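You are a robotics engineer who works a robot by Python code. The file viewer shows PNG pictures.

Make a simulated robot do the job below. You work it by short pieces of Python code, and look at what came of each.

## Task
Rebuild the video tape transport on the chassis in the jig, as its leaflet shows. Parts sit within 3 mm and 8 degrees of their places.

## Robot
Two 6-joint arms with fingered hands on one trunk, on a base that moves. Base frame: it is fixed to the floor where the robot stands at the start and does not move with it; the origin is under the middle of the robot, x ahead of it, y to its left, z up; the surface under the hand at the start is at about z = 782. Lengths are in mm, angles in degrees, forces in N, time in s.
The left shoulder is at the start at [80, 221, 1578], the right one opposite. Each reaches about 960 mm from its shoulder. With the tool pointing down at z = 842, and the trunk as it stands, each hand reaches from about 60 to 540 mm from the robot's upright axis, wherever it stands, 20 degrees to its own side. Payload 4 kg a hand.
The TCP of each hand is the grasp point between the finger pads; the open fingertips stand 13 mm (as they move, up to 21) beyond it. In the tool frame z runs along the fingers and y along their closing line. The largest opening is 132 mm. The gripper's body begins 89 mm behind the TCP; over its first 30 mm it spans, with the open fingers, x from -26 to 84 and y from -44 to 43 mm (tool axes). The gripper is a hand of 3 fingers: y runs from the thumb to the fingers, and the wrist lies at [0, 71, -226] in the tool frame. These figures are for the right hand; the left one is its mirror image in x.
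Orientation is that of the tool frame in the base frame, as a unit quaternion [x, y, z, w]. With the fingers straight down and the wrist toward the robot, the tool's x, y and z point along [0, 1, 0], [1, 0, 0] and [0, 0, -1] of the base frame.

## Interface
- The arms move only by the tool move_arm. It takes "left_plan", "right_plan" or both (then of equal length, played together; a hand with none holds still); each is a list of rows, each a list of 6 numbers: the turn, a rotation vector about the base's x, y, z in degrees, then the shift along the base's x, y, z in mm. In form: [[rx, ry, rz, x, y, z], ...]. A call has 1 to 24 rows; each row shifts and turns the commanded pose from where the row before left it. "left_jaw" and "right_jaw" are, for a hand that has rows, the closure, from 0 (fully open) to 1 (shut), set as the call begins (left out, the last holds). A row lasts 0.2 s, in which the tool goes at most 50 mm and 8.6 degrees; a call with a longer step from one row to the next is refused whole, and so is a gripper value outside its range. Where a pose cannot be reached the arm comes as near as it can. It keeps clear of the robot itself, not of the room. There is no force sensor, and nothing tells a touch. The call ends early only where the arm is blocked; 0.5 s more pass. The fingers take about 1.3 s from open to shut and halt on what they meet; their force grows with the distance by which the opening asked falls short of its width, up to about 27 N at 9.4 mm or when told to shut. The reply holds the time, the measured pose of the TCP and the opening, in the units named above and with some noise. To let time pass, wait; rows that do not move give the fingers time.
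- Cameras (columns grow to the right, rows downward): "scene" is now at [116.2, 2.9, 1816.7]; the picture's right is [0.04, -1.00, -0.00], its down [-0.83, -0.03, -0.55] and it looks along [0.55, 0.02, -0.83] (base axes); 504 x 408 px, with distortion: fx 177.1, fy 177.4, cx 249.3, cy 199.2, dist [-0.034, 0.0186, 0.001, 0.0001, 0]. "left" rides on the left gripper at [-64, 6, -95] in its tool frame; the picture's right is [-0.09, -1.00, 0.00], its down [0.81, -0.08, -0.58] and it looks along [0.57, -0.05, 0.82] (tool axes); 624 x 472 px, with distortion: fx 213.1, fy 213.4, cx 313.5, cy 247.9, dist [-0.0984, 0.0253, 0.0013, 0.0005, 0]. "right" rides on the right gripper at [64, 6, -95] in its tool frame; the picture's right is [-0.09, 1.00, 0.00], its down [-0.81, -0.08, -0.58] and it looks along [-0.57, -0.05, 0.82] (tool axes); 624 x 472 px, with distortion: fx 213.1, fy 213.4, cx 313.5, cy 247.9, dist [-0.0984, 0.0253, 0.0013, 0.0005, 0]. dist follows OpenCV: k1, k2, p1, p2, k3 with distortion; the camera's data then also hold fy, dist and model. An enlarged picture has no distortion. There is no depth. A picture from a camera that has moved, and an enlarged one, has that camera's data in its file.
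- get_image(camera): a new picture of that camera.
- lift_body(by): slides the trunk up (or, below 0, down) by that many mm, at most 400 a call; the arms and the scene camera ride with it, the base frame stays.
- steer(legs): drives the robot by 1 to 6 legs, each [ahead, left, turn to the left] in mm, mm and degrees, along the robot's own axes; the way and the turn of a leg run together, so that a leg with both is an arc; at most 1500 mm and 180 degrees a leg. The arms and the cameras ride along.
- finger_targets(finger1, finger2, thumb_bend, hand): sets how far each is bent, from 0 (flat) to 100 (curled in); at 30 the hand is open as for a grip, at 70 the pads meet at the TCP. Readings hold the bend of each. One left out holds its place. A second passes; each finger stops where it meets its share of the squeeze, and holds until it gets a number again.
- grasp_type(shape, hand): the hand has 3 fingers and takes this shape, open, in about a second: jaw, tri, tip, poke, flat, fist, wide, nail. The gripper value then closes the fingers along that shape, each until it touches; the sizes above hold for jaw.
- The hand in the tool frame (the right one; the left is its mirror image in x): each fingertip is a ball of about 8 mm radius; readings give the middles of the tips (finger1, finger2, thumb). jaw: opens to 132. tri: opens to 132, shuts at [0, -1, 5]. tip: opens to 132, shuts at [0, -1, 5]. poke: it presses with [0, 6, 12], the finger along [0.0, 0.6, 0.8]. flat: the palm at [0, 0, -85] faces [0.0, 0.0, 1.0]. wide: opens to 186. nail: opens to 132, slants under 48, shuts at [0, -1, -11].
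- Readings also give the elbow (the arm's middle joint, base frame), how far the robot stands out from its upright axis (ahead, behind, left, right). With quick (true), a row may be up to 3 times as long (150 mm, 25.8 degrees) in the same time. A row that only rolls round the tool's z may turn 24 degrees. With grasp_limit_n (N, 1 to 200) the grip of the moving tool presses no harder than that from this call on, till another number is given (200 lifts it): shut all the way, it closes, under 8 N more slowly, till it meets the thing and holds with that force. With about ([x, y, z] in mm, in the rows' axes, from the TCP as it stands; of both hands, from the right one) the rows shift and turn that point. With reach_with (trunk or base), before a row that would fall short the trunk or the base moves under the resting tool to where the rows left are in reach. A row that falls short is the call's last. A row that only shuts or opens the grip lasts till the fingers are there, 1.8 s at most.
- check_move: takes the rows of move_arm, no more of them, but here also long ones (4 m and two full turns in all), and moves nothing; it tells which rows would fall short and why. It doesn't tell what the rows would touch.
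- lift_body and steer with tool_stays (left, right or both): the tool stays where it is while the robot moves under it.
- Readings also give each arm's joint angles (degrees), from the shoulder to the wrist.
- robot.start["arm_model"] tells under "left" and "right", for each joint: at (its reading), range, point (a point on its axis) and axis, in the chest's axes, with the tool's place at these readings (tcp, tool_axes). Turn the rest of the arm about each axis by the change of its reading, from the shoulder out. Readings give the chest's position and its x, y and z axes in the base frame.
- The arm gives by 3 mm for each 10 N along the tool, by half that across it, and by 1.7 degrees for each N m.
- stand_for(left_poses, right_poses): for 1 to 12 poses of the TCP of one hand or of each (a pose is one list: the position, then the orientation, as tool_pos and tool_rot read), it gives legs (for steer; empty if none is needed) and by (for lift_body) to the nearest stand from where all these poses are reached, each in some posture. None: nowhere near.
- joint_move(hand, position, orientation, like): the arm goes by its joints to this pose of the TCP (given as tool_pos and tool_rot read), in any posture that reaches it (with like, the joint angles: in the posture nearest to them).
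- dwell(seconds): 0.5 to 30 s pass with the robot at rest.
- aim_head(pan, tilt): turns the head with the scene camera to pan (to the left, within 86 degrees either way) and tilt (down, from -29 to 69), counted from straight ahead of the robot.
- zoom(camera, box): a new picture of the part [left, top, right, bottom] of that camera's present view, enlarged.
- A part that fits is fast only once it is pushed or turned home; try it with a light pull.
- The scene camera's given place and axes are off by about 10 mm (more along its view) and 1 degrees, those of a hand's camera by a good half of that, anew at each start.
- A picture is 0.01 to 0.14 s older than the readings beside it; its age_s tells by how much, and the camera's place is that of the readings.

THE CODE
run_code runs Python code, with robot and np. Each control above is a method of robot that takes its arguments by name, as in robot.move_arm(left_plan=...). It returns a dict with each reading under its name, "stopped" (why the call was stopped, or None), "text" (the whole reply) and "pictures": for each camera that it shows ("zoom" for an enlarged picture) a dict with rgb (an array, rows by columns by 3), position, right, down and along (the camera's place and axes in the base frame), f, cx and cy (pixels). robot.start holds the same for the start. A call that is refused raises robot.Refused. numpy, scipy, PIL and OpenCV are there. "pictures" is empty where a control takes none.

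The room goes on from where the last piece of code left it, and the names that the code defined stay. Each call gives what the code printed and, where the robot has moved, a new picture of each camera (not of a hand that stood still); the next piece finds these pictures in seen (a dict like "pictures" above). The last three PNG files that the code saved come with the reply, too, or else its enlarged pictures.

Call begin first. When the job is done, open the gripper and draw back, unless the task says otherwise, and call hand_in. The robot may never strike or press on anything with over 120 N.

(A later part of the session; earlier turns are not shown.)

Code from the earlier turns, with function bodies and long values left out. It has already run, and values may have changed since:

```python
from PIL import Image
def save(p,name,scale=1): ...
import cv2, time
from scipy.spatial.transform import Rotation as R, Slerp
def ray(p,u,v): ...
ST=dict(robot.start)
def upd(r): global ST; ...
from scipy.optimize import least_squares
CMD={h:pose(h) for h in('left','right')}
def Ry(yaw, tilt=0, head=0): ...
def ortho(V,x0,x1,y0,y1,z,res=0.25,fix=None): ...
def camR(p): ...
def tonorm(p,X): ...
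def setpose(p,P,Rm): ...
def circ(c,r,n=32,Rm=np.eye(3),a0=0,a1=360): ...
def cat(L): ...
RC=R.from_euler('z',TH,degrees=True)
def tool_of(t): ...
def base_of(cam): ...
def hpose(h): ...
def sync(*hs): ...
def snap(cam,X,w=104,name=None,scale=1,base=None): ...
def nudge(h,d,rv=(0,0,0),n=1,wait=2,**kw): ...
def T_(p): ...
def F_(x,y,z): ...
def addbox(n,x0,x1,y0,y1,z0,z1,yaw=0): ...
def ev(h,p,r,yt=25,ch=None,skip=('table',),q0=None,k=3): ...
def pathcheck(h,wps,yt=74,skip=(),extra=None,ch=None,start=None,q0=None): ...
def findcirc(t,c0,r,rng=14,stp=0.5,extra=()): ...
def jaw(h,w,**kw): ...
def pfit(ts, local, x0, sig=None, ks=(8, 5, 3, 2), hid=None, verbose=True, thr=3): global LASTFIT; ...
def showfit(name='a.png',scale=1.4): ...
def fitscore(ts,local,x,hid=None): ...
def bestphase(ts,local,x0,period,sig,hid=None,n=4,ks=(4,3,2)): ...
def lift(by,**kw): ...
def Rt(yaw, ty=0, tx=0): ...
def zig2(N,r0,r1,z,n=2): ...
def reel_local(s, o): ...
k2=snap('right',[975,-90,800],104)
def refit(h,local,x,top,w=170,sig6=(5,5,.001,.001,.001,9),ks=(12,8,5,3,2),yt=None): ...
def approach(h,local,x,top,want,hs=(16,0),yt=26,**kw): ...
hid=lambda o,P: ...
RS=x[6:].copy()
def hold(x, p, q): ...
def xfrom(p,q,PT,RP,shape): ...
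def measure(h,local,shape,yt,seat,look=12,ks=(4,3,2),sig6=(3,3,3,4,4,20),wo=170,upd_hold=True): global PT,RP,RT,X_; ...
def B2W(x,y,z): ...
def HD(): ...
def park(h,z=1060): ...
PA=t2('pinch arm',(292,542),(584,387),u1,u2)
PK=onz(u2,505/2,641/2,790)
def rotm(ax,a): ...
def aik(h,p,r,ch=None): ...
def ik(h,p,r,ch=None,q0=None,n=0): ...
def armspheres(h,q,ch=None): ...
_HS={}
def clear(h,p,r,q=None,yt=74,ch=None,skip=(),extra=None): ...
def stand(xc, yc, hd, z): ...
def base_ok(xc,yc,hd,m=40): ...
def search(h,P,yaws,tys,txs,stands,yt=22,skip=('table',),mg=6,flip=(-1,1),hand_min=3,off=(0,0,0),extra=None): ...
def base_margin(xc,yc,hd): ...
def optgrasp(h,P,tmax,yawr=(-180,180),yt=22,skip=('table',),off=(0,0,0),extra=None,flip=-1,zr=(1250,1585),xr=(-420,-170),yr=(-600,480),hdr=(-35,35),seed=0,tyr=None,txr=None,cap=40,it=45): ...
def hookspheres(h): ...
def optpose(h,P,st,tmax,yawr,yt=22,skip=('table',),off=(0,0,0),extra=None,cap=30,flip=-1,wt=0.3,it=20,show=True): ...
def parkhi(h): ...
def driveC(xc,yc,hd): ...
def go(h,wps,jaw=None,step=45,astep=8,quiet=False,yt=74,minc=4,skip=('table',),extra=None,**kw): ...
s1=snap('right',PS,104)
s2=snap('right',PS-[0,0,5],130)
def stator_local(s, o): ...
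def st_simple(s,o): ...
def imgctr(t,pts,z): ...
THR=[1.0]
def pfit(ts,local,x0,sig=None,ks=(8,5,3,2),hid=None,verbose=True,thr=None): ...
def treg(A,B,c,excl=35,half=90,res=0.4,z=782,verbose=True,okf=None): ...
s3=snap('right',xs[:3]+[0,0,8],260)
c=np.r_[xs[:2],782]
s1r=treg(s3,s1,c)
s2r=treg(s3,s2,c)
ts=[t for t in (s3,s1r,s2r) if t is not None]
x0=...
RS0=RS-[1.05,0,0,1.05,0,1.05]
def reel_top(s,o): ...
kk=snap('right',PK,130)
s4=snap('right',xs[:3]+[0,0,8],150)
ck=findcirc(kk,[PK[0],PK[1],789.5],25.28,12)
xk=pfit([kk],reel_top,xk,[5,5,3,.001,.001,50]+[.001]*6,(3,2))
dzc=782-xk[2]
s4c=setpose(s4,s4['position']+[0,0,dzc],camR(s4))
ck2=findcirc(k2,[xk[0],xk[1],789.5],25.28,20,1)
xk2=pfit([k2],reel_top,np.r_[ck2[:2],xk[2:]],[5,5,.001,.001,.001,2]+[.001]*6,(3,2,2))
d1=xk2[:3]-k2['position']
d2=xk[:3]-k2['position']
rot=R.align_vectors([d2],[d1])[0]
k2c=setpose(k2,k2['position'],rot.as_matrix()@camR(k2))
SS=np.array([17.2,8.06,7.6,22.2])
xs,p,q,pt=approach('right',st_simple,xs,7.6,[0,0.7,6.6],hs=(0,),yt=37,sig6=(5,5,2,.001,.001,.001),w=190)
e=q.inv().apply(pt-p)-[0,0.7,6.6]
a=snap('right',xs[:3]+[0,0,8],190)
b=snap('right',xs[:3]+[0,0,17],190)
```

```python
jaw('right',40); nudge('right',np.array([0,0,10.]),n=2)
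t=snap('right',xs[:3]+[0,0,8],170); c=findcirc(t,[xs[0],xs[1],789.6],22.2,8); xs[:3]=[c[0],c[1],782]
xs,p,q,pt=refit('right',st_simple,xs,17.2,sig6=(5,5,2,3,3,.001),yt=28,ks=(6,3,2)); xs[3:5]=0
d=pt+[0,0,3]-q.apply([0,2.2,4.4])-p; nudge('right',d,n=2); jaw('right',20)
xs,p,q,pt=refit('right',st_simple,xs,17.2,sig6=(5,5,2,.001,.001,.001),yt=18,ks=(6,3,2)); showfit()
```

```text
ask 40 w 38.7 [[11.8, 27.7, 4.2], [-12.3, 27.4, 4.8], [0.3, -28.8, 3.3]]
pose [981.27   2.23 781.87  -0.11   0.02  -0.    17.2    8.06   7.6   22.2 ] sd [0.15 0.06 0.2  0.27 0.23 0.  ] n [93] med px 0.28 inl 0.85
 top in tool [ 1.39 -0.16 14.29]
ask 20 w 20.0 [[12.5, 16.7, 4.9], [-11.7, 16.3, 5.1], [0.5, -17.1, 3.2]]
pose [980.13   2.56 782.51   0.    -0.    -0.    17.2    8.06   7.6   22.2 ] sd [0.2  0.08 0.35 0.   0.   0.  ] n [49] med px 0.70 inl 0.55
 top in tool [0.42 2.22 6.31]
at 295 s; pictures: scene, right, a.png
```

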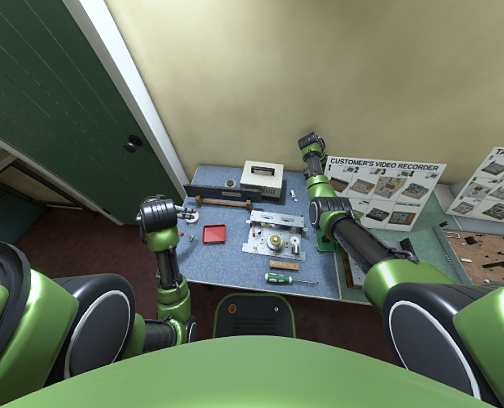

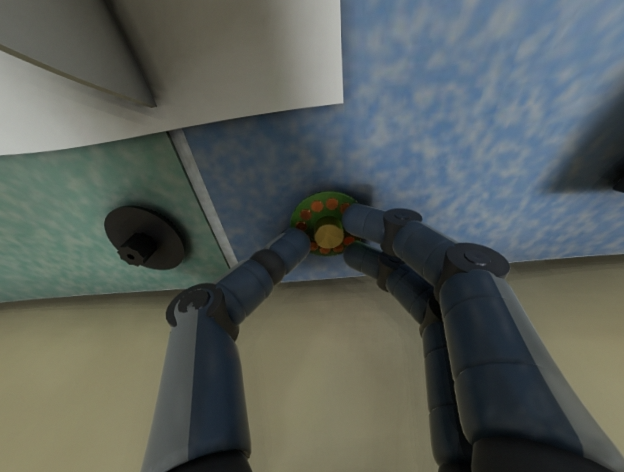

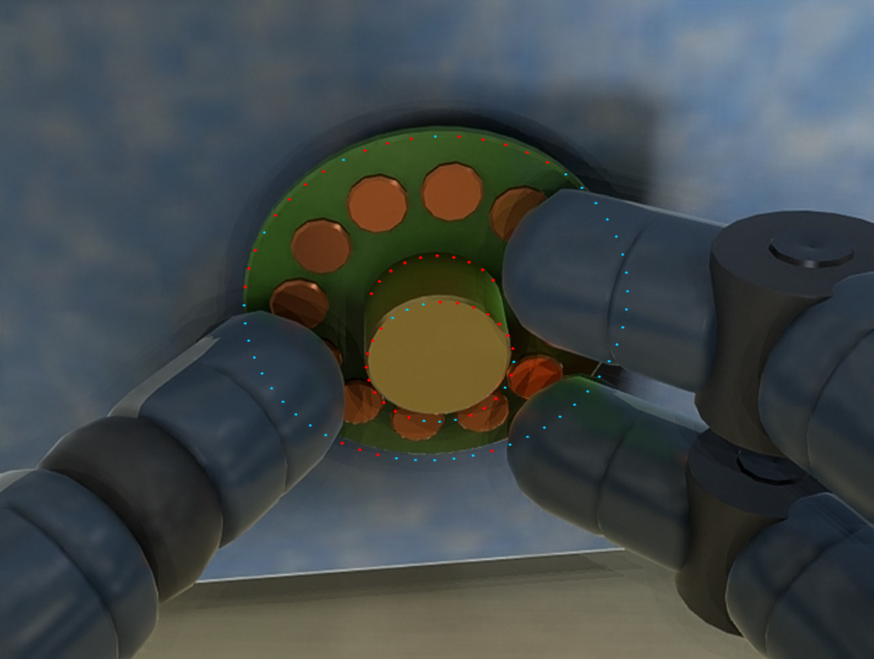

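```python
x=xs.copy(); x[0]-=1
x,p,q,pt=refit('right',st_simple,x,17.2,sig6=(5,5,2,3,3,.001),yt=17,ks=(12,8,5,3,2),w=150); showfit(); print(p,ST['right_fingertips'])
```

```text
pose [980.14   2.36 781.09  -0.09   0.07   0.    17.2    8.06   7.6   22.2 ] sd [0.16 0.11 0.21 0.44 0.23 0.  ] n [66] med px 0.22 inl 0.83
 top in tool [0.47 2.06 7.73]
[980.28   0.4  806.05] [[12.5, 16.7, 4.9], [-11.7, 16.3, 5.1], [0.5, -17.1, 3.2]]
at 295 s; pictures: a.png
```

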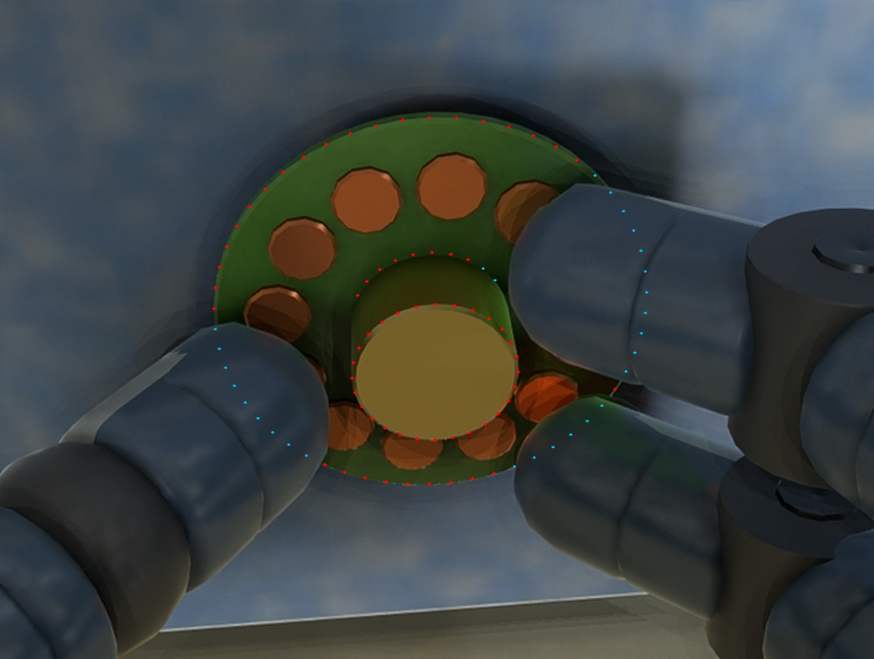

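```python
jaw('right',14); nudge('right',np.array([0,0,-3.3]),n=2)
x,p,q,pt=refit('right',st_simple,x,17.2,sig6=(5,5,2,3,3,.001),yt=15,ks=(12,8,5,3,2),w=150); a=LASTFIT[0][0]
jaw('right',6,grasp_limit_n=8)
nudge('right',np.array([0,0,8.]),n=3); print(ST['right_fingertips'],ST['right_gripper_width'])
x2=x.copy(); x2[2]+=7; x2,p,q,pt=refit('right',st_simple,x2,17.2,sig6=(5,5,5,5,5,.001),yt=12,ks=(12,8,5,3,2),w=150); showfit(); save(a,'b.png',1.4)
```

```text
ask 14 w 14.8 [[12.1, 15.3, 5.2], [-11.7, 14.8, 4.7], [-0.7, -15.3, 3.4]]
pose [981.97   1.93 782.27  -0.31  -2.76   0.    17.2    8.06   7.6   22.2 ] sd [0.18 0.15 0.23 0.55 0.24 0.  ] n [61] med px 0.27 inl 0.80
 top in tool [1.09 2.18 5.64]
ask 6 w 10.3 [[12.4, 12.9, 5.3], [-12.4, 9.8, 4.7], [0.0, -12.2, 3.6]]
[[12.0, 11.8, 5.9], [-12.5, 8.4, 3.8], [0.0, -12.2, 3.6]] 9.3
pose [982.48   1.86 790.87   1.59  -3.66   0.    17.2    8.06   7.6   22.2 ] sd [0.17 0.1  0.22 0.45 0.29 0.  ] n [42] med px 0.21 inl 0.81
 top in tool [1.11 2.3  5.28]
at 299 s; pictures: scene, right, a.png, b.png
```

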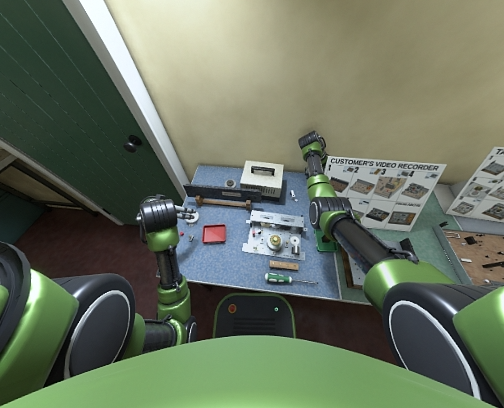

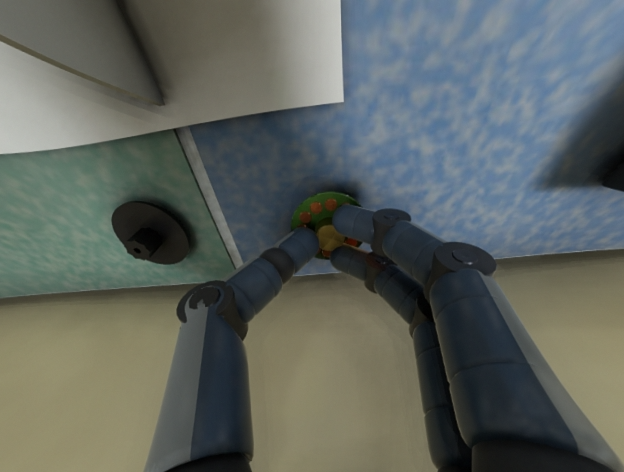

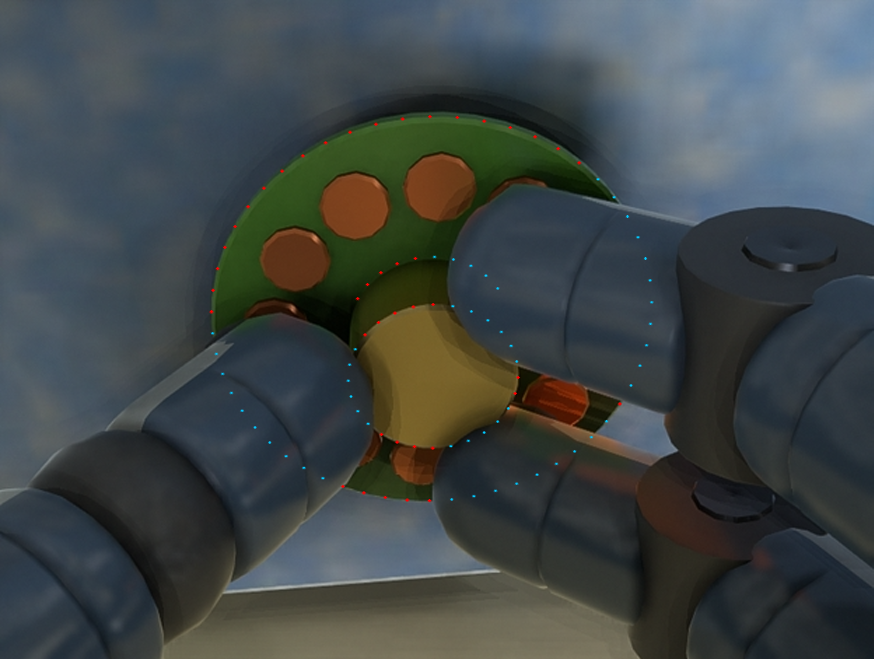

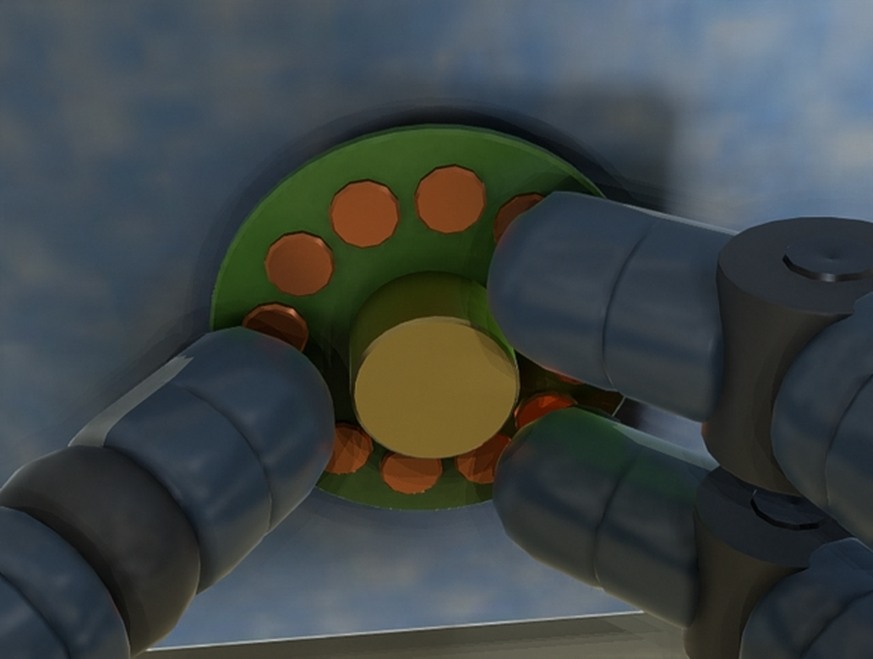

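```python
upd(robot.dwell(seconds=5)); x2,p,q,pt=refit('right',st_simple,x2,17.2,sig6=(5,5,5,5,5,.001),yt=12,ks=(8,5,3,2),w=150); print(ST['right_fingertips'])
sync('right'); LD=[[0,2,14,23]]
w=[(F_(355,228,825),None),(F_(335,305,845),Rt(96,-6,1)),(F_(250,312,848),Rt(100,-3,0)),(F_(165,335,845),Rt(108,0,0)),(F_(160,340,806),Rt(110,0,0))]
print(pathcheck('right',w,12,('table','stator'),LD),[ev('right',*k) for k in w[2:]])
```

```text
pose [982.46   1.7  790.9    1.69  -3.66  -0.    17.2    8.06   7.6   22.2 ] sd [0.18 0.1  0.23 0.46 0.28 0.  ] n [42] med px 0.23 inl 0.83
 top in tool [1.13 2.3  5.24]
[[12.0, 11.8, 5.9], [-12.5, 8.4, 3.8], [0.0, -12.2, 3.6]]
[((18.1, 's1board', 'fore'), 18), ((24.8, 'box', 'finger'), 12), ((1.0, 'pinch', 'load'), 4), ((-0.2, 'pinch', 'load'), -1), ((8.6, 'other', 'finger'), 1)] [([-10, 29, 0, 84, -43, -111, -96], [(11.0, 'box', 'finger'), (23.4, 'pinch', 'finger'), (26.8, 's1board', 'palm')]), None, ([-16, 15, 0, 97, -43, -111, -101], [(7.0, 'other', 'finger'), (21.4, 'box', 'palm'), (32.0, 'pinch', 'finger')])]
at 304 s; pictures: scene, 1122_zoom.png
```

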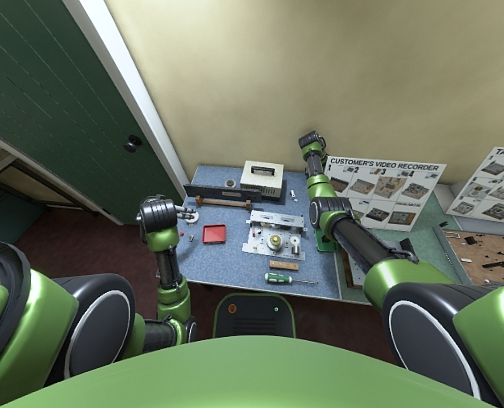

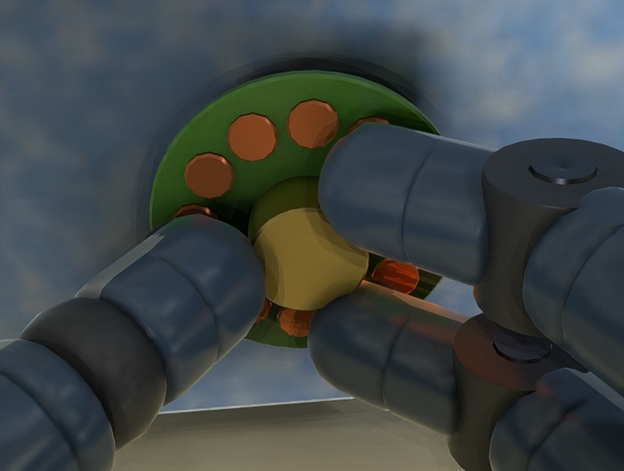

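```python
LD=[[x_,y_,14,9] for x_,y_ in((0,2),(14,2),(-14,2),(0,16),(0,-12))]
w=[(F_(355,228,825),None),(F_(335,305,852),Rt(97,-7,1)),(F_(250,310,854),Rt(106,-7,0)),(F_(172,325,852),Rt(113,-7,0)),(F_(168,325,812),Rt(109,0,0))]
print(pathcheck('right',w,12,('table','stator'),LD))
go('right',w,yt=12,skip=('table','stator'),extra=LD,step=12,astep=4,minc=8)
PT,RP=hold(x2,p,q); p,q=hpose('right')
x3,p,q,pt=refit('right',st_simple,xfrom(p,q,PT,RP,SS),17.2,sig6=(5,5,5,5,5,.001),yt=12,ks=(8,5,3,2),w=170); showfit()
```

```text
[((18.1, 's1board', 'fore'), 18), ((24.7, 'box', 'finger'), 12), ((19.0, 'pinch', 'load'), 8), ((11.5, 'box', 'finger'), 6), ((18.1, 'other', 'finger'), 4)]
right at [783.83  92.01 811.12] err [-1.09 -0.39 -0.88] [-0.12 -0.14 -0.13] w 9.1 q [-14, 15, 0, 98, -44, -111, -102] t 310.7
   clearance (11.5, 'box', 'finger')
pose [781.13  94.21 789.47   0.36   0.69  15.95  17.2    8.06   7.6   22.2 ] sd [0.29 0.17 0.43 1.03 0.46 0.  ] n [40] med px 0.43 inl 0.68
 top in tool [1.69 2.79 4.44]
at 311 s; pictures: scene, right, a.png
```

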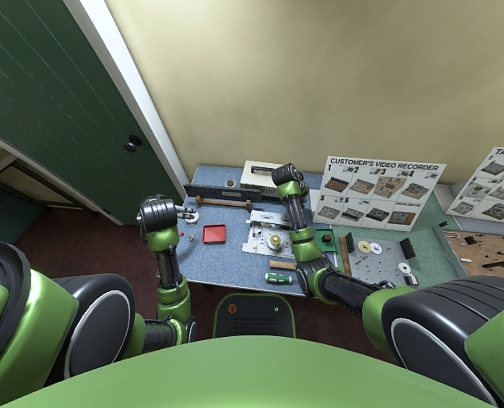

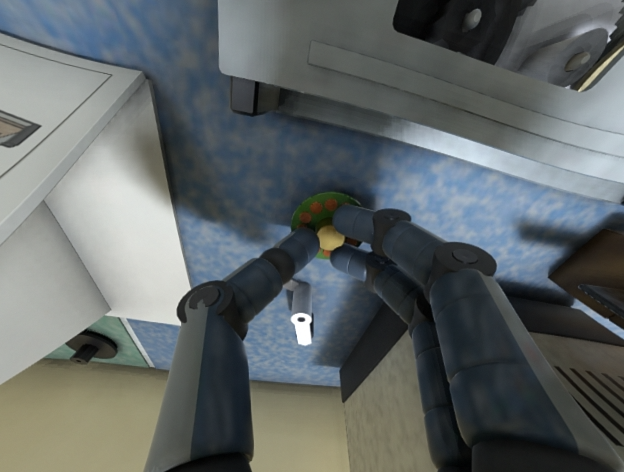

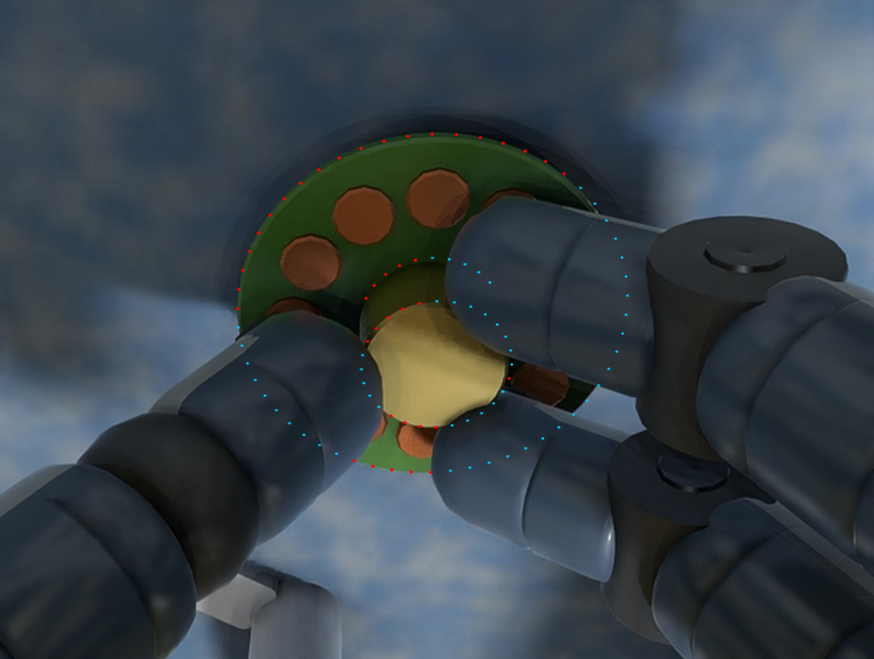

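```python
nudge('right',np.array([0,0,-6.6]),n=4); jaw('right',14); nudge('right',np.array([0,0,6.]),n=3); jaw('right',26); nudge('right',np.array([0,0,30.]),n=4)
t=snap('right',x3[:3],170); c=findcirc(t,[x3[0],x3[1],789.6],22.2,14)
xs,p,q,pt=refit('right',st_simple,np.r_[c[:2],782,0,0,0,SS],17.2,sig6=(5,5,2,5,5,.001),yt=21,ks=(6,3,2),w=170); showfit(); print(T_(xs[:3]))
c=T_(xs[:3]); addbox('stator',c[0]-23,c[0]+23,c[1]-23,c[1]+23,782,800); addbox('pinch',208,262,298,338,782,814)
pa3=snap('right',PA-[0,0,10],104); save(pa3,'b.png',1.3)
```

```text
ask 14 w 13.8 [[12.5, 13.9, 5.2], [-12.2, 11.8, 4.1], [0.1, -14.7, 3.0]]
ask 26 w 24.5 [[12.5, 19.5, 5.6], [-12.7, 20.8, 5.1], [-0.2, -21.6, 3.8]]
pose [781.39  94.67 780.56  -1.08  -0.65  -0.    17.2    8.06   7.6   22.2 ] sd [0.17 0.11 0.34 0.61 0.44 0.  ] n [83] med px 0.39 inl 0.76
 top in tool [ 1.73  4.64 41.15]
[164.63 327.51 780.56]
at 316 s; pictures: scene, right, a.png, b.png
```

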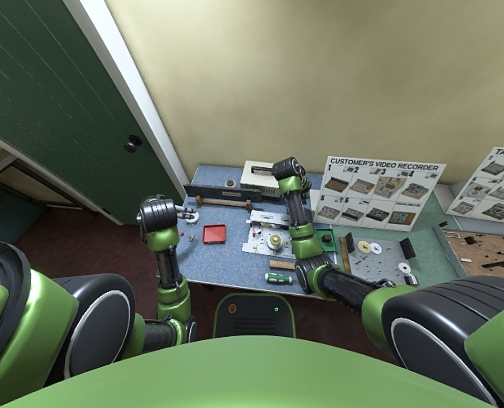

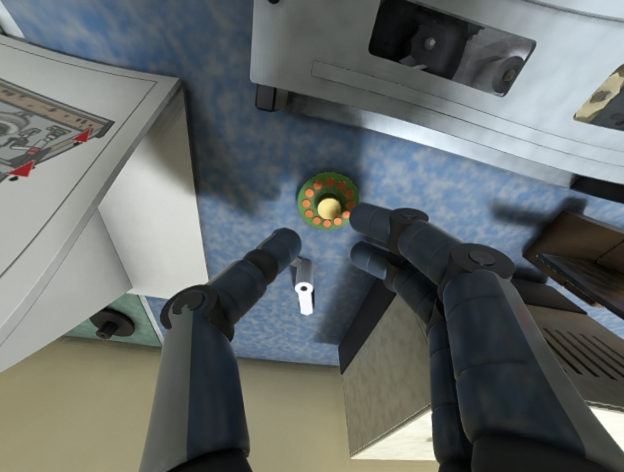

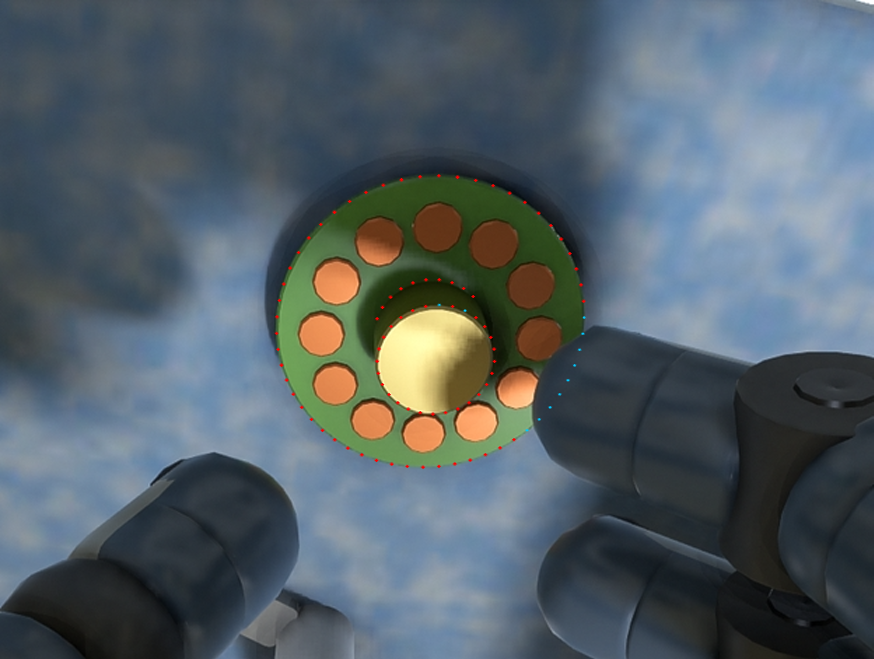

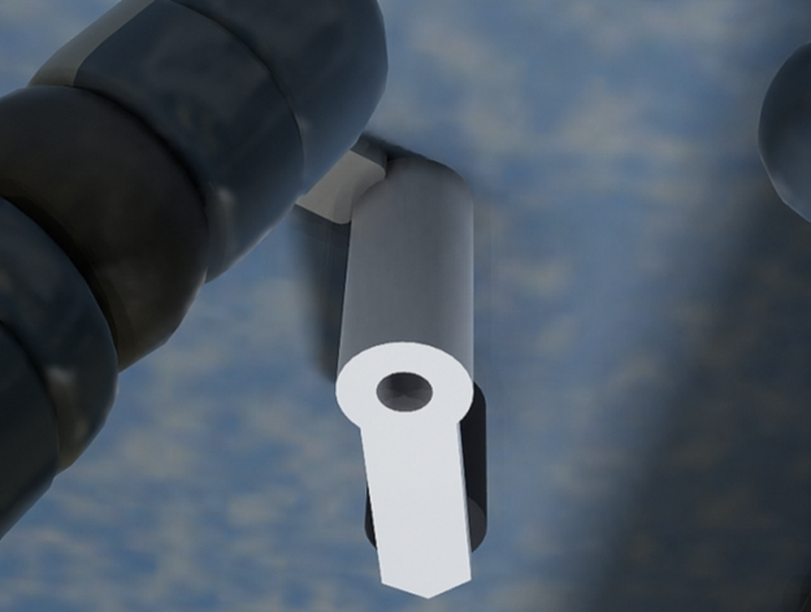

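```python
sync('right')
w=[(F_(175,322,856),Rt(113,-7,0)),(F_(250,310,858),Rt(106,-7,0)),(F_(335,305,858),Rt(97,-7,1))]
go('right',w,yt=21,step=20,minc=8)
upd(robot.finger_targets(finger1=96,finger2=96,hand='right')); upd(robot.finger_targets(thumb_bend=30,hand='right')); print(ST['right_fingertips'])
rh=Rt(97,-2.7,19.8); TH_=np.array([0,-75,4.])
def thumbat(x,y,z,r=rh): return (F_(x,y,z)-r.apply(TH_),r)
print(T_(xk[:3]))
w=[thumbat(345,190,850),thumbat(354,135,830),thumbat(354,78,824),thumbat(354,78,801),thumbat(345,205,801)]
print(pathcheck('right',w,'hook'))
```

```text
right at [952.36  85.09 858.57] err [-0.54  1.22  0.57] [0.3  0.13 0.23] w 24.6 q [-8, 40, 0, 67, -43, -104, -89] t 319.2
   clearance (8.8, 'box', 'finger')
[[11.9, -17.6, -16.4], [-11.5, -19.4, -17.6], [-0.3, -56.8, 6.3]]
[353.67 102.98 782.  ]
[((34.2, 'wall', 'palm'), 13), ((25.2, 'wall', 'palm'), 18), ((11.9, 's1board', 'fore'), 23), ((6.8, 'table', 'finger'), 28), ((-10.3, 'handle', 'wrist'), 19)]
at 322 s; pictures: scene, right
```

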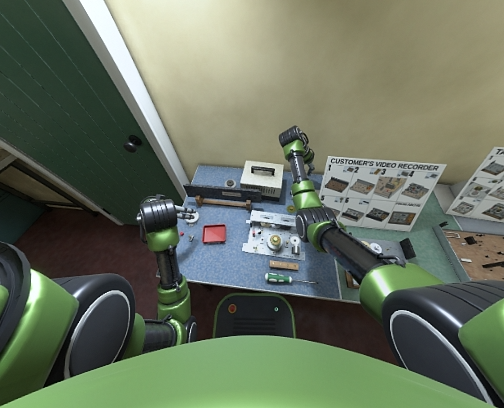

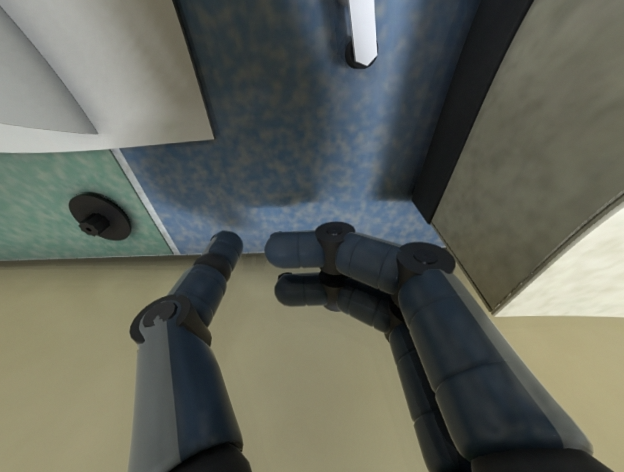

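```python
print(ST['right_bend'])
upd(robot.finger_targets(thumb_bend=30,hand='right')); print(ST['right_bend'],ST['right_fingertips'])
upd(robot.finger_targets(finger1=96,finger2=96,hand='right')); print(ST['right_bend'],ST['right_fingertips'])
upd(robot.dwell(seconds=1)); print(ST['right_bend'],ST['right_fingertips'])
for a in (19.8,22,24):
  for ty in(-2.7,-4):
    print(a,ty,[ev('right',*thumbat(354,yy,zz,Rt(97,ty,a)),yt='hook',skip=(),k=3) for yy,zz in((80,822),)])
```

```text
[86.0, 87.0, 36.0]
[91.0, 91.0, 29.0] [[12.4, -20.1, -25.7], [-12.0, -21.2, -26.8], [0.0, -75.3, 3.9]]
[95.0, 96.0, 29.0] [[12.1, -21.5, -35.0], [-11.4, -21.3, -36.3], [0.0, -75.3, 3.9]]
[96.0, 96.0, 29.0] [[11.6, -21.1, -35.6], [-12.7, -21.7, -36.3], [0.0, -75.3, 3.9]]
19.8 -2.7 [([0, 44, 0, 43, -60, -89, -84], [(13.8, 's1board', 'fore'), (25.2, 'wall', 'palm'), (27.8, 'table', 'finger')])]
19.8 -4 [([0, 43, 0, 45, -60, -89, -84], [(12.7, 's1board', 'fore'), (27.5, 'table', 'finger'), (27.7, 'wall', 'palm')])]
22 -2.7 [([0, 45, 0, 40, -62, -89, -82], [(19.8, 's1board', 'fore'), (23.6, 'table', 'finger'), (25.3, 'wall', 'palm')])]
22 -4 [([0, 44, 0, 43, -62, -89, -82], [(18.7, 's1board', 'fore'), (23.3, 'table', 'finger'), (27.8, 'wall', 'palm')])]
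24 -2.7 [([-1, 46, 0, 38, -64, -89, -80], [(19.8, 'table', 'finger'), (24.9, 's1board', 'fore'), (25.4, 'wall', 'palm')])]
24 -4 [([-1, 44, 0, 40, -64, -89, -80], [(19.5, 'table', 'finger'), (23.9, 's1board', 'fore'), (27.9, 'wall', 'palm')])]
at 326 s; pictures: scene, right
```

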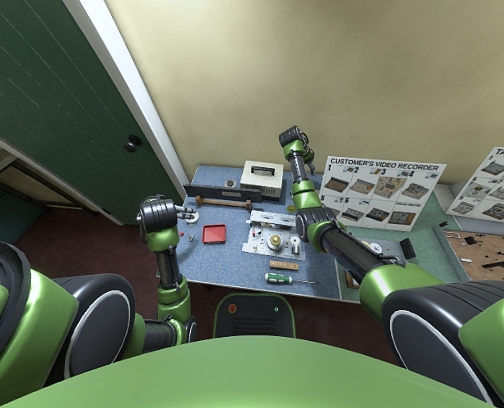

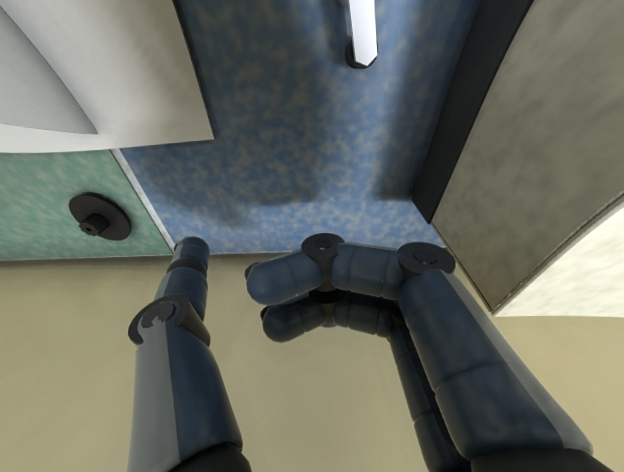

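```python
b=base_of('right'); p,q=tool_of(b)
def ontool(u,v,xt):
    o,d=ray(b,u,v); o=q.inv().apply(o-p); d=q.inv().apply(d); return o+d*(xt-o[0])/d[0]
dip=ontool(322,243,21); pip=ontool(425,257,22); print(dip,pip)
L=_HS['right','hook']; k=0
for x_ in(12,-12):
    pts=[[x_,-21.5,-36],[x_,*dip[1:]],[x_,*pip[1:]],[x_,29,-88]]; rs_=[8.7,9.5,11,11]
    for a_,b_,ra,rb in zip(pts[:-1],pts[1:],rs_[:-1],rs_[1:]):
        for s in np.linspace(0,1,4): L[k]=np.r_[np.array(a_)+(np.array(b_)-a_)*s,ra+(rb-ra)*s]; k+=1
rh=Rt(97,-3,21); sync('right')
w=[thumbat(345,200,850,Rt(97,-5,8)),thumbat(352,140,828,Rt(97,-3,16)),thumbat(354,80,822,rh),thumbat(354,80,801,rh),thumbat(350,140,801,Rt(97,-3,15)),thumbat(345,205,801,Rt(97,-3,5))]
print(pathcheck('right',w,'hook'))
```

```text
[ 21.    -1.81 -28.49] [ 22.    29.07 -41.96]
[((38.1, 'wall', 'palm'), 13), ((27.6, 'wall', 'palm'), 16), ((16.8, 's1board', 'fore'), 22), ((9.3, 'table', 'finger'), 28), ((9.3, 'table', 'finger'), 24), ((9.3, 'table', 'finger'), 19)]
at 326 s; pictures: none, as the robot has not moved
```

```python
go('right',w[:2],yt='hook',step=12,astep=4)
def reelfind(c0,w=130,rng=12,ph=None):
    t=snap('right',np.r_[c0[:2],792],w); p,q=tool_of(t); ck=findcirc(t,[c0[0],c0[1],789.5],25.28,rng)
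    hid=lambda o,P:np.array([False]*len(P))
    x=bestphase([t],reel_top,np.r_[ck[:2],782,0,0,0,RS0],40,[5,5,2,.001,.001,50]+[.001]*6,n=5,ks=(6,4,2)); x=pfit([t],reel_top,x,[5,5,2,.001,.001,50]+[.001]*6,(3,2),verbose=False)
    th_=p+q.apply(TH_); print('reel C',T_(x[:3]),'thumb rel reel',RC.inv().apply(th_-x[:3])); return x,th_
xk,th_=reelfind(xk)
off=xk[:3]-F_(354,103,782); print(off)
go('right',[(w[2][0]+off,w[2][1])],yt='hook',step=10,astep=3)
xk,th_=reelfind(xk); showfit()
```

```text
right at [971.24  -7.75 813.49] err [-1.32 -0.86  2.31] [-0.17 -0.12  0.13] w 53.5 q [-4, 43, 0, 50, -56, -95, -86] t 328.2
   clearance (27.6, 'wall', 'palm')
reel C [354.19 102.   783.45] thumb rel reel [-3.44 37.29 47.09]
[ 0.26 -0.98  1.45]
right at [978.48 -69.16 800.62] err [-0.82  0.14  0.31] [-0.23  0.05  0.18] w 53.5 q [0, 42, 0, 46, -61, -90, -85] t 330.3
   clearance (15.9, 's1board', 'fore')
reel C [354.75 103.45 782.08] thumb rel reel [ -1.12 -24.15  41.95]
at 330 s; pictures: scene, right, a.png
```

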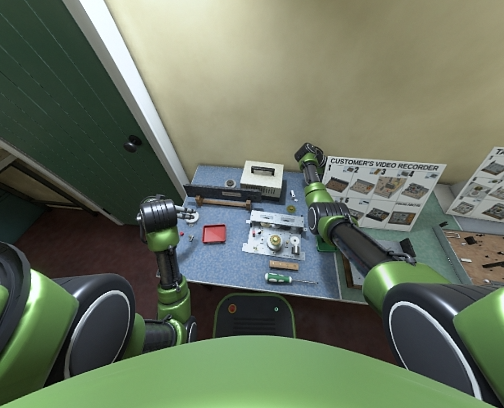

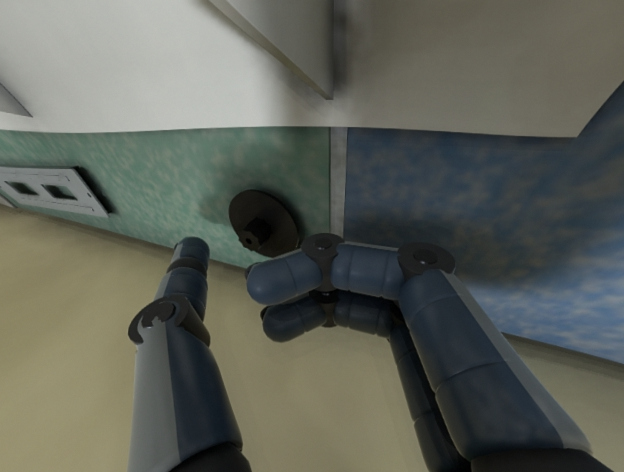

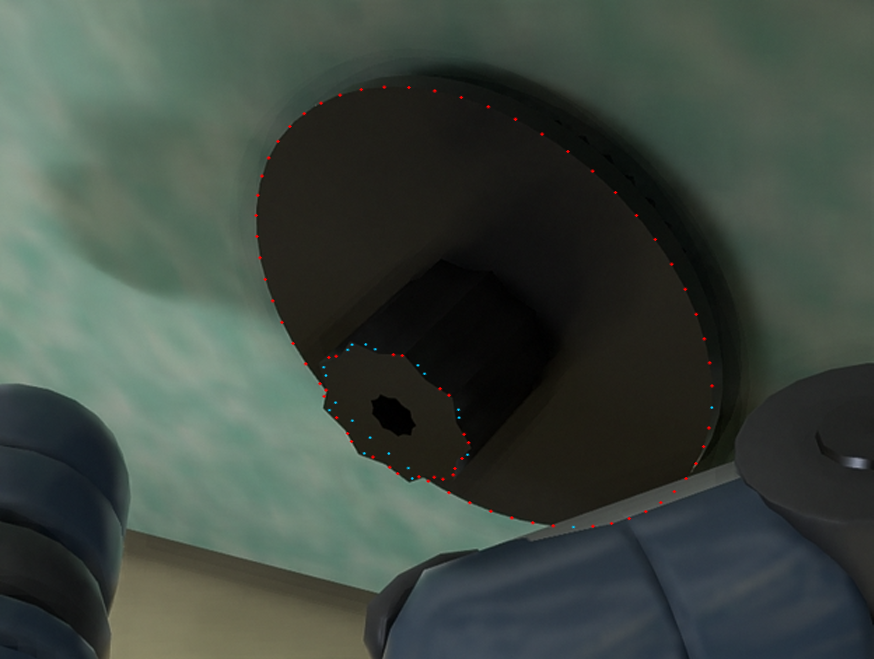

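```python
def thumbmove(d,r=None,step=6):
    p,q=CMD['right']; tp=p+q.apply(TH_)+RC.apply(d); r=r or q
    go('right',[(tp-r.apply(TH_),r)],yt='hook',step=step,astep=2,quiet=True,minc=8)
thumbmove([1.8,1,-22.3]); xk,th_=reelfind(xk)
for i,(dy,tx) in enumerate(((24,19),(22,17),(24,14))):
    rel=RC.inv().apply(th_-xk[:3]); thumbmove([0.8-rel[0]-1,dy,19.7-rel[2]],Rt(97,-3,tx))
    p,q=hpose('right'); xk,th_=reelfind(p+q.apply(TH_)+RC.apply([0,16,0]))
showfit()
```

```text
reel C [354.77 103.78 783.32] thumb rel reel [  1.35 -23.27  18.56]
reel C [353.72 124.24 784.23] thumb rel reel [  1.71 -19.45  19.63]
reel C [350.83 144.35 782.74] thumb rel reel [  0.94 -18.88  19.73]
reel C [353.93 159.95 781.82] thumb rel reel [-2.52 -9.4  20.83]
at 336 s; pictures: scene, right, a.png
```

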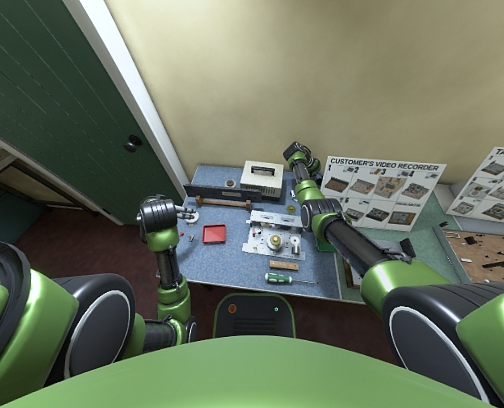

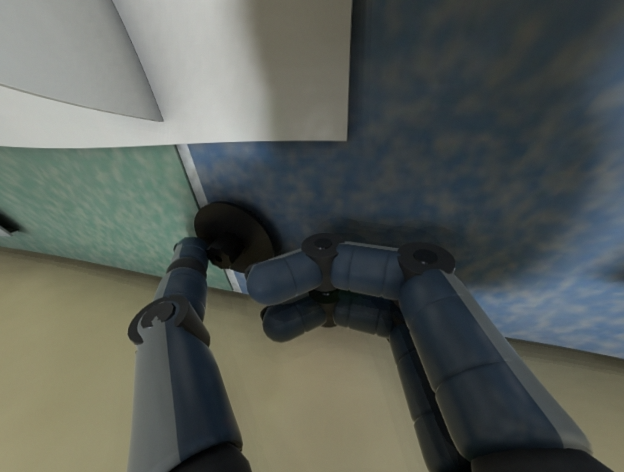

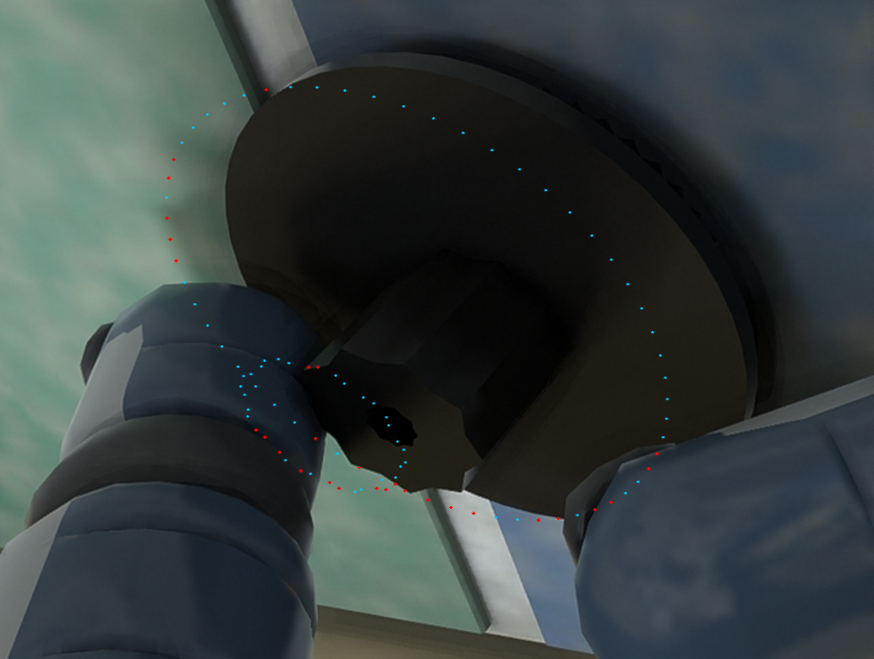

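```python
def reeltrack(rel):
    p,q=hpose('right'); c=p+q.apply(TH_)-RC.apply(rel); t=snap('right',np.r_[c[:2],792],130); p,q=tool_of(t); best=None
    hid=lambda o,P:(lambda L:occl2(L,(p,q),o,P))(_HS['right','hook'][:36])
    for dx in(-3,0,3):
        for dy in(-2,2):
            x=pfit([t],reel_top,np.r_[c[0]+dx,c[1]+dy,782,0,0,xk[5],RS0],[5,5,1.5,.001,.001,20]+[.001]*6,(10,6,3,2),hid,False,0.6); s=fitscore([t],reel_top,x,hid)
            if best is None or s>best[0]: best=(s,x)
    x=pfit([t],reel_top,best[1],[5,5,1.5,.001,.001,20]+[.001]*6,(2,),hid,False,0.6); rel=RC.inv().apply(p+q.apply(TH_)-x[:3]); print('reel C',T_(x[:3]),'rel',rel,'score %.0f'%best[0]); return x,rel
def occl2(L,w,o,P):
    C_=w[0]+w[1].apply(L[:,:3]); d=P-o; D_=np.linalg.norm(d,axis=1); d=d/D_[:,None]; s=d@(C_-o).T; perp=np.sqrt(np.maximum(((C_-o)**2).sum(1)[None]-s**2,0))
    return ((perp<L[:,3][None])&(s<D_[:,None]+6)).any(1)
xk,rel=reeltrack([1,-18,19.7])
for dy,tx in ((22,11),(22,8),(22,5)):
    thumbmove([np.clip(0.8-rel[0],-3,3)-1,dy,np.clip(19.9-rel[2],-1,1)],Rt(97,-3,tx)); xk,rel=reeltrack([1,-17,19.7])
showfit()
```

```text
reel C [350.47 169.32 783.65] rel [  0.94 -18.77  19.01] score 29
reel C [346.49 192.82 785.64] rel [  3.59 -21.13  17.3 ] score 11
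reel C [347.29 210.57 783.58] rel [ -1.24 -16.56  21.42] score 29
reel C [347.99 233.42 783.25] rel [ -1.43 -16.71  20.53] score 31
at 340 s; pictures: scene, right, a.png
```

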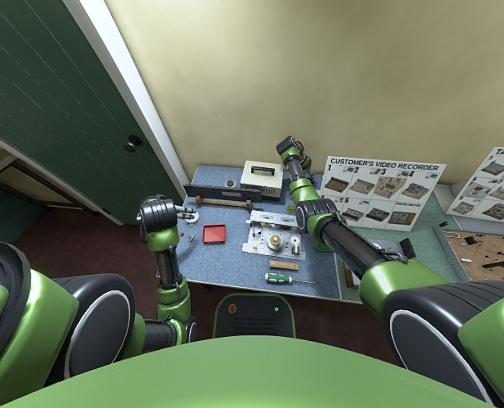

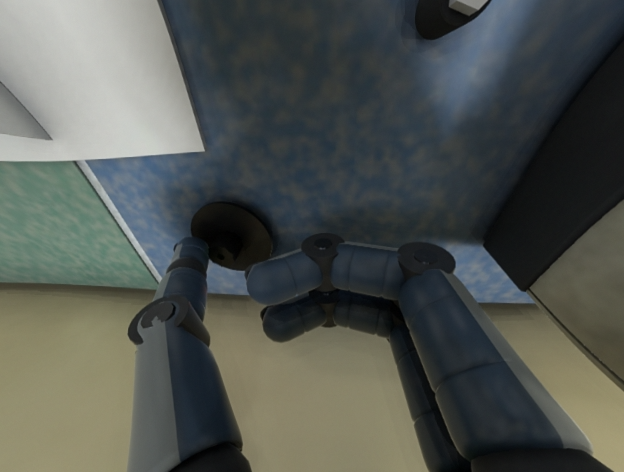

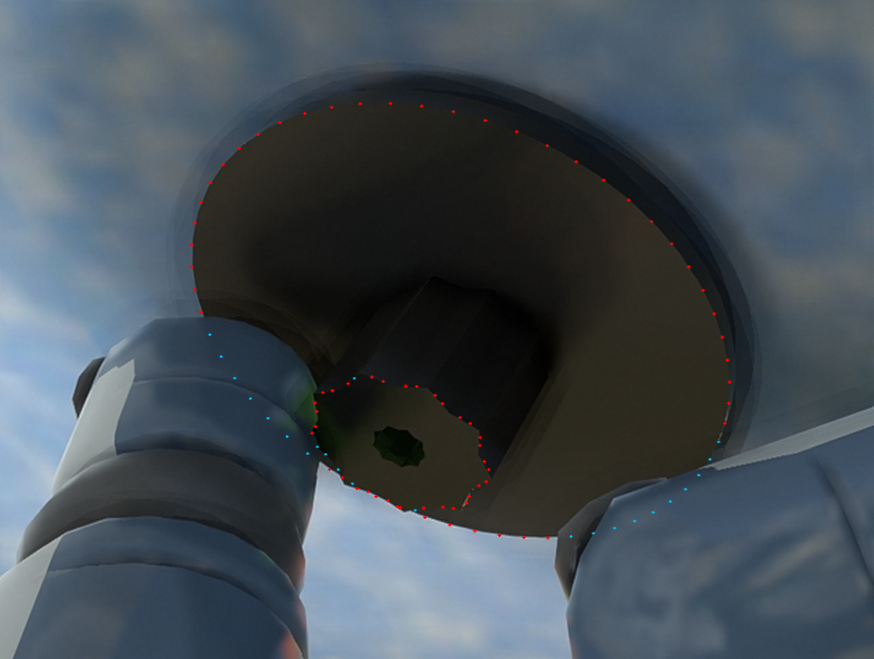

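```python
thumbmove([0,-4,0]); thumbmove([0,0,40],step=10)
rs=Rt(94,-2,1); go('right',[(np.r_[xk[:2],850],rs)],yt='hook',step=12)
upd(robot.grasp_type(shape='jaw',hand='right')); jaw('right',36,grasp_limit_n=10)
THR[0]=0.7
t=snap('right',xk[:3]+[0,0,10],130); ck=findcirc(t,[xk[0],xk[1],789.5],25.28,8)
xk=bestphase([t],reel_top,np.r_[ck[:2],782,0,0,0,RS0],40,[5,5,2,.001,.001,50]+[.001]*6,n=5,ks=(6,4,2))
print(ev('right',np.r_[xk[:2],805.5],rs))
xk,p,q,pt=approach('right',reel_top,xk,21.95,[0,2.6,1.6],sig6=(5,5,1.5,.001,.001,9)); showfit()
```

```text
right at [968.7   13.79 848.73] err [-2.06  0.44 -1.27] [-0.42  0.09 -0.09] w 53.7 q [-1, 44, 0, 58, -42, -102, -91] t 343.1
   clearance (24.3, 's1board', 'fore')
ask 36 w 36.7 [[12.2, 24.7, 4.8], [-11.2, 25.1, 5.8], [0.4, -27.4, 4.5]]
([-1, 45, 0, 48, -41, -96, -86], [(24.2, 's1board', 'fore'), (25.5, 'wall', 'palm'), (37.7, 's1base', 'finger')])
pose [970.3   13.52 780.44  -0.     0.   -11.1   21.95   6.99   8.12   7.47  25.28   4.92] sd [0.08 0.03 0.18 0.   0.   0.77] n [96] med px 0.14 inl 1.00
 top in tool [-0.02  0.92 46.48]
pose [970.53  12.73 782.41  -0.     0.   -11.19  21.95   6.99   8.12   7.47  25.28   4.92] sd [0.08 0.03 0.15 0.   0.   0.65] n [87] med px 0.20 inl 0.99
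 top in tool [ 0.5   3.51 17.14]
pose [968.91  12.23 782.25   0.     0.   -11.12  21.95   6.99   8.12   7.47  25.28   4.92] sd [0.08 0.03 0.13 0.   0.   0.64] n [77] med px 0.22 inl 1.00
 top in tool [0.28 1.16 1.12]
at 349 s; pictures: scene, right, a.png
```

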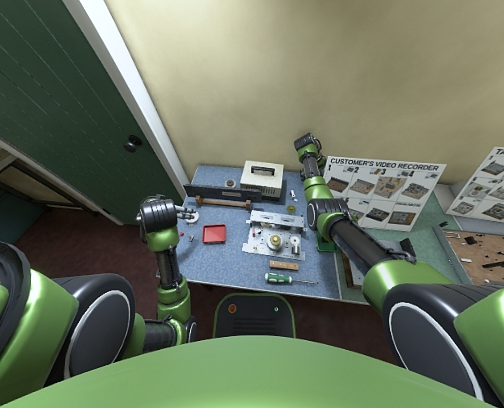

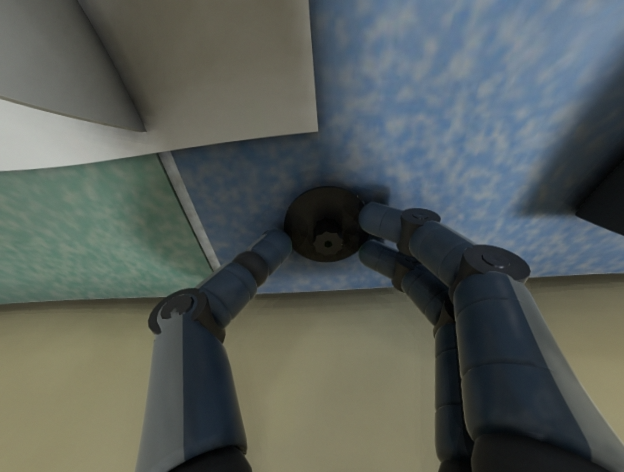

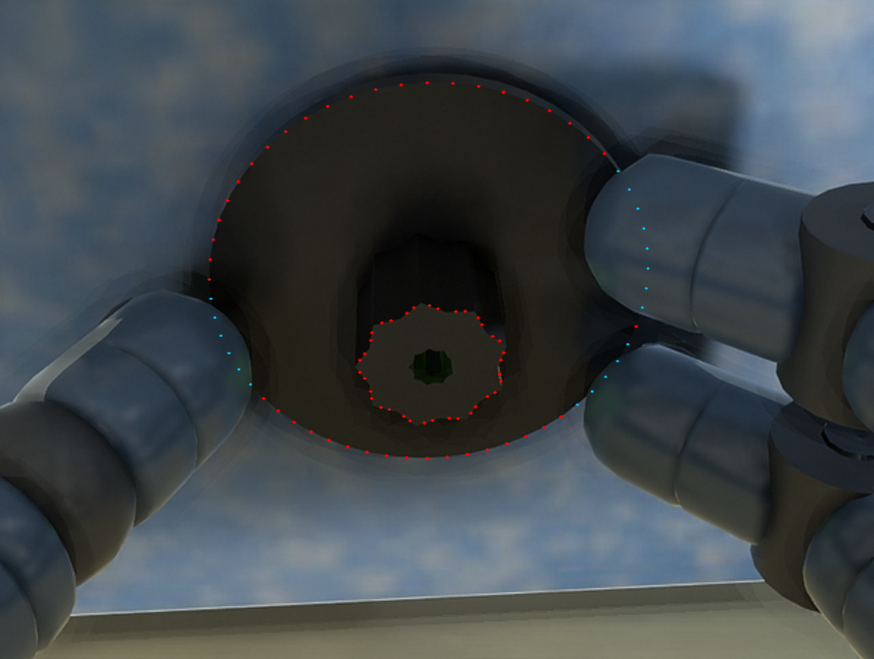

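```python
nudge('right',q.apply([0,-1.0,0])+[0,0,0.3]); jaw('right',15); jaw('right',5.5)
nudge('right',np.array([0,0,20.]),n=3); print(ST['right_fingertips'])
x=xk.copy(); x[2]+=20; x,p,q,pt=refit('right',reel_top,x,21.95,sig6=(5,5,5,5,5,20),yt=11); showfit(); PT,RP=hold(x,p,q)
LD=[[x_,y_,16,10] for x_,y_ in((0,2),(16,2),(-16,2),(0,18),(0,-14))]; sync('right')
w=[(F_(335,305,865),Rt(97,-7,1)),(F_(240,318,925),Ry(108,20,4)),(F_(120,325,950),Ry(112,28,4))]
print(pathcheck('right',w,12,('table',),LD))
```

```text
ask 15 w 15.9 [[11.6, 14.9, 5.9], [-12.2, 15.2, 5.1], [-0.7, -16.1, 3.0]]
ask 5.5 w 9.4 [[11.9, 11.3, 5.2], [-12.4, 9.7, 4.4], [-0.1, -11.7, 3.0]]
[[11.9, 11.3, 5.2], [-12.0, 10.0, 4.7], [-0.1, -11.7, 3.0]]
pose [968.02  11.34 805.25  -3.22  -0.16  -5.66  21.95   6.99   8.12   7.47  25.28   4.92] sd [0.12 0.12 0.18 0.4  0.2  0.84] n [54] med px 0.16 inl 0.96
 top in tool [0.47 2.57 0.42]
[((25.3, 'box', 'finger'), 11), ((25.6, 's1board', 'palm'), 9), ((24.0, 's1board', 'finger'), 7)]
at 354 s; pictures: scene, right, a.png
```

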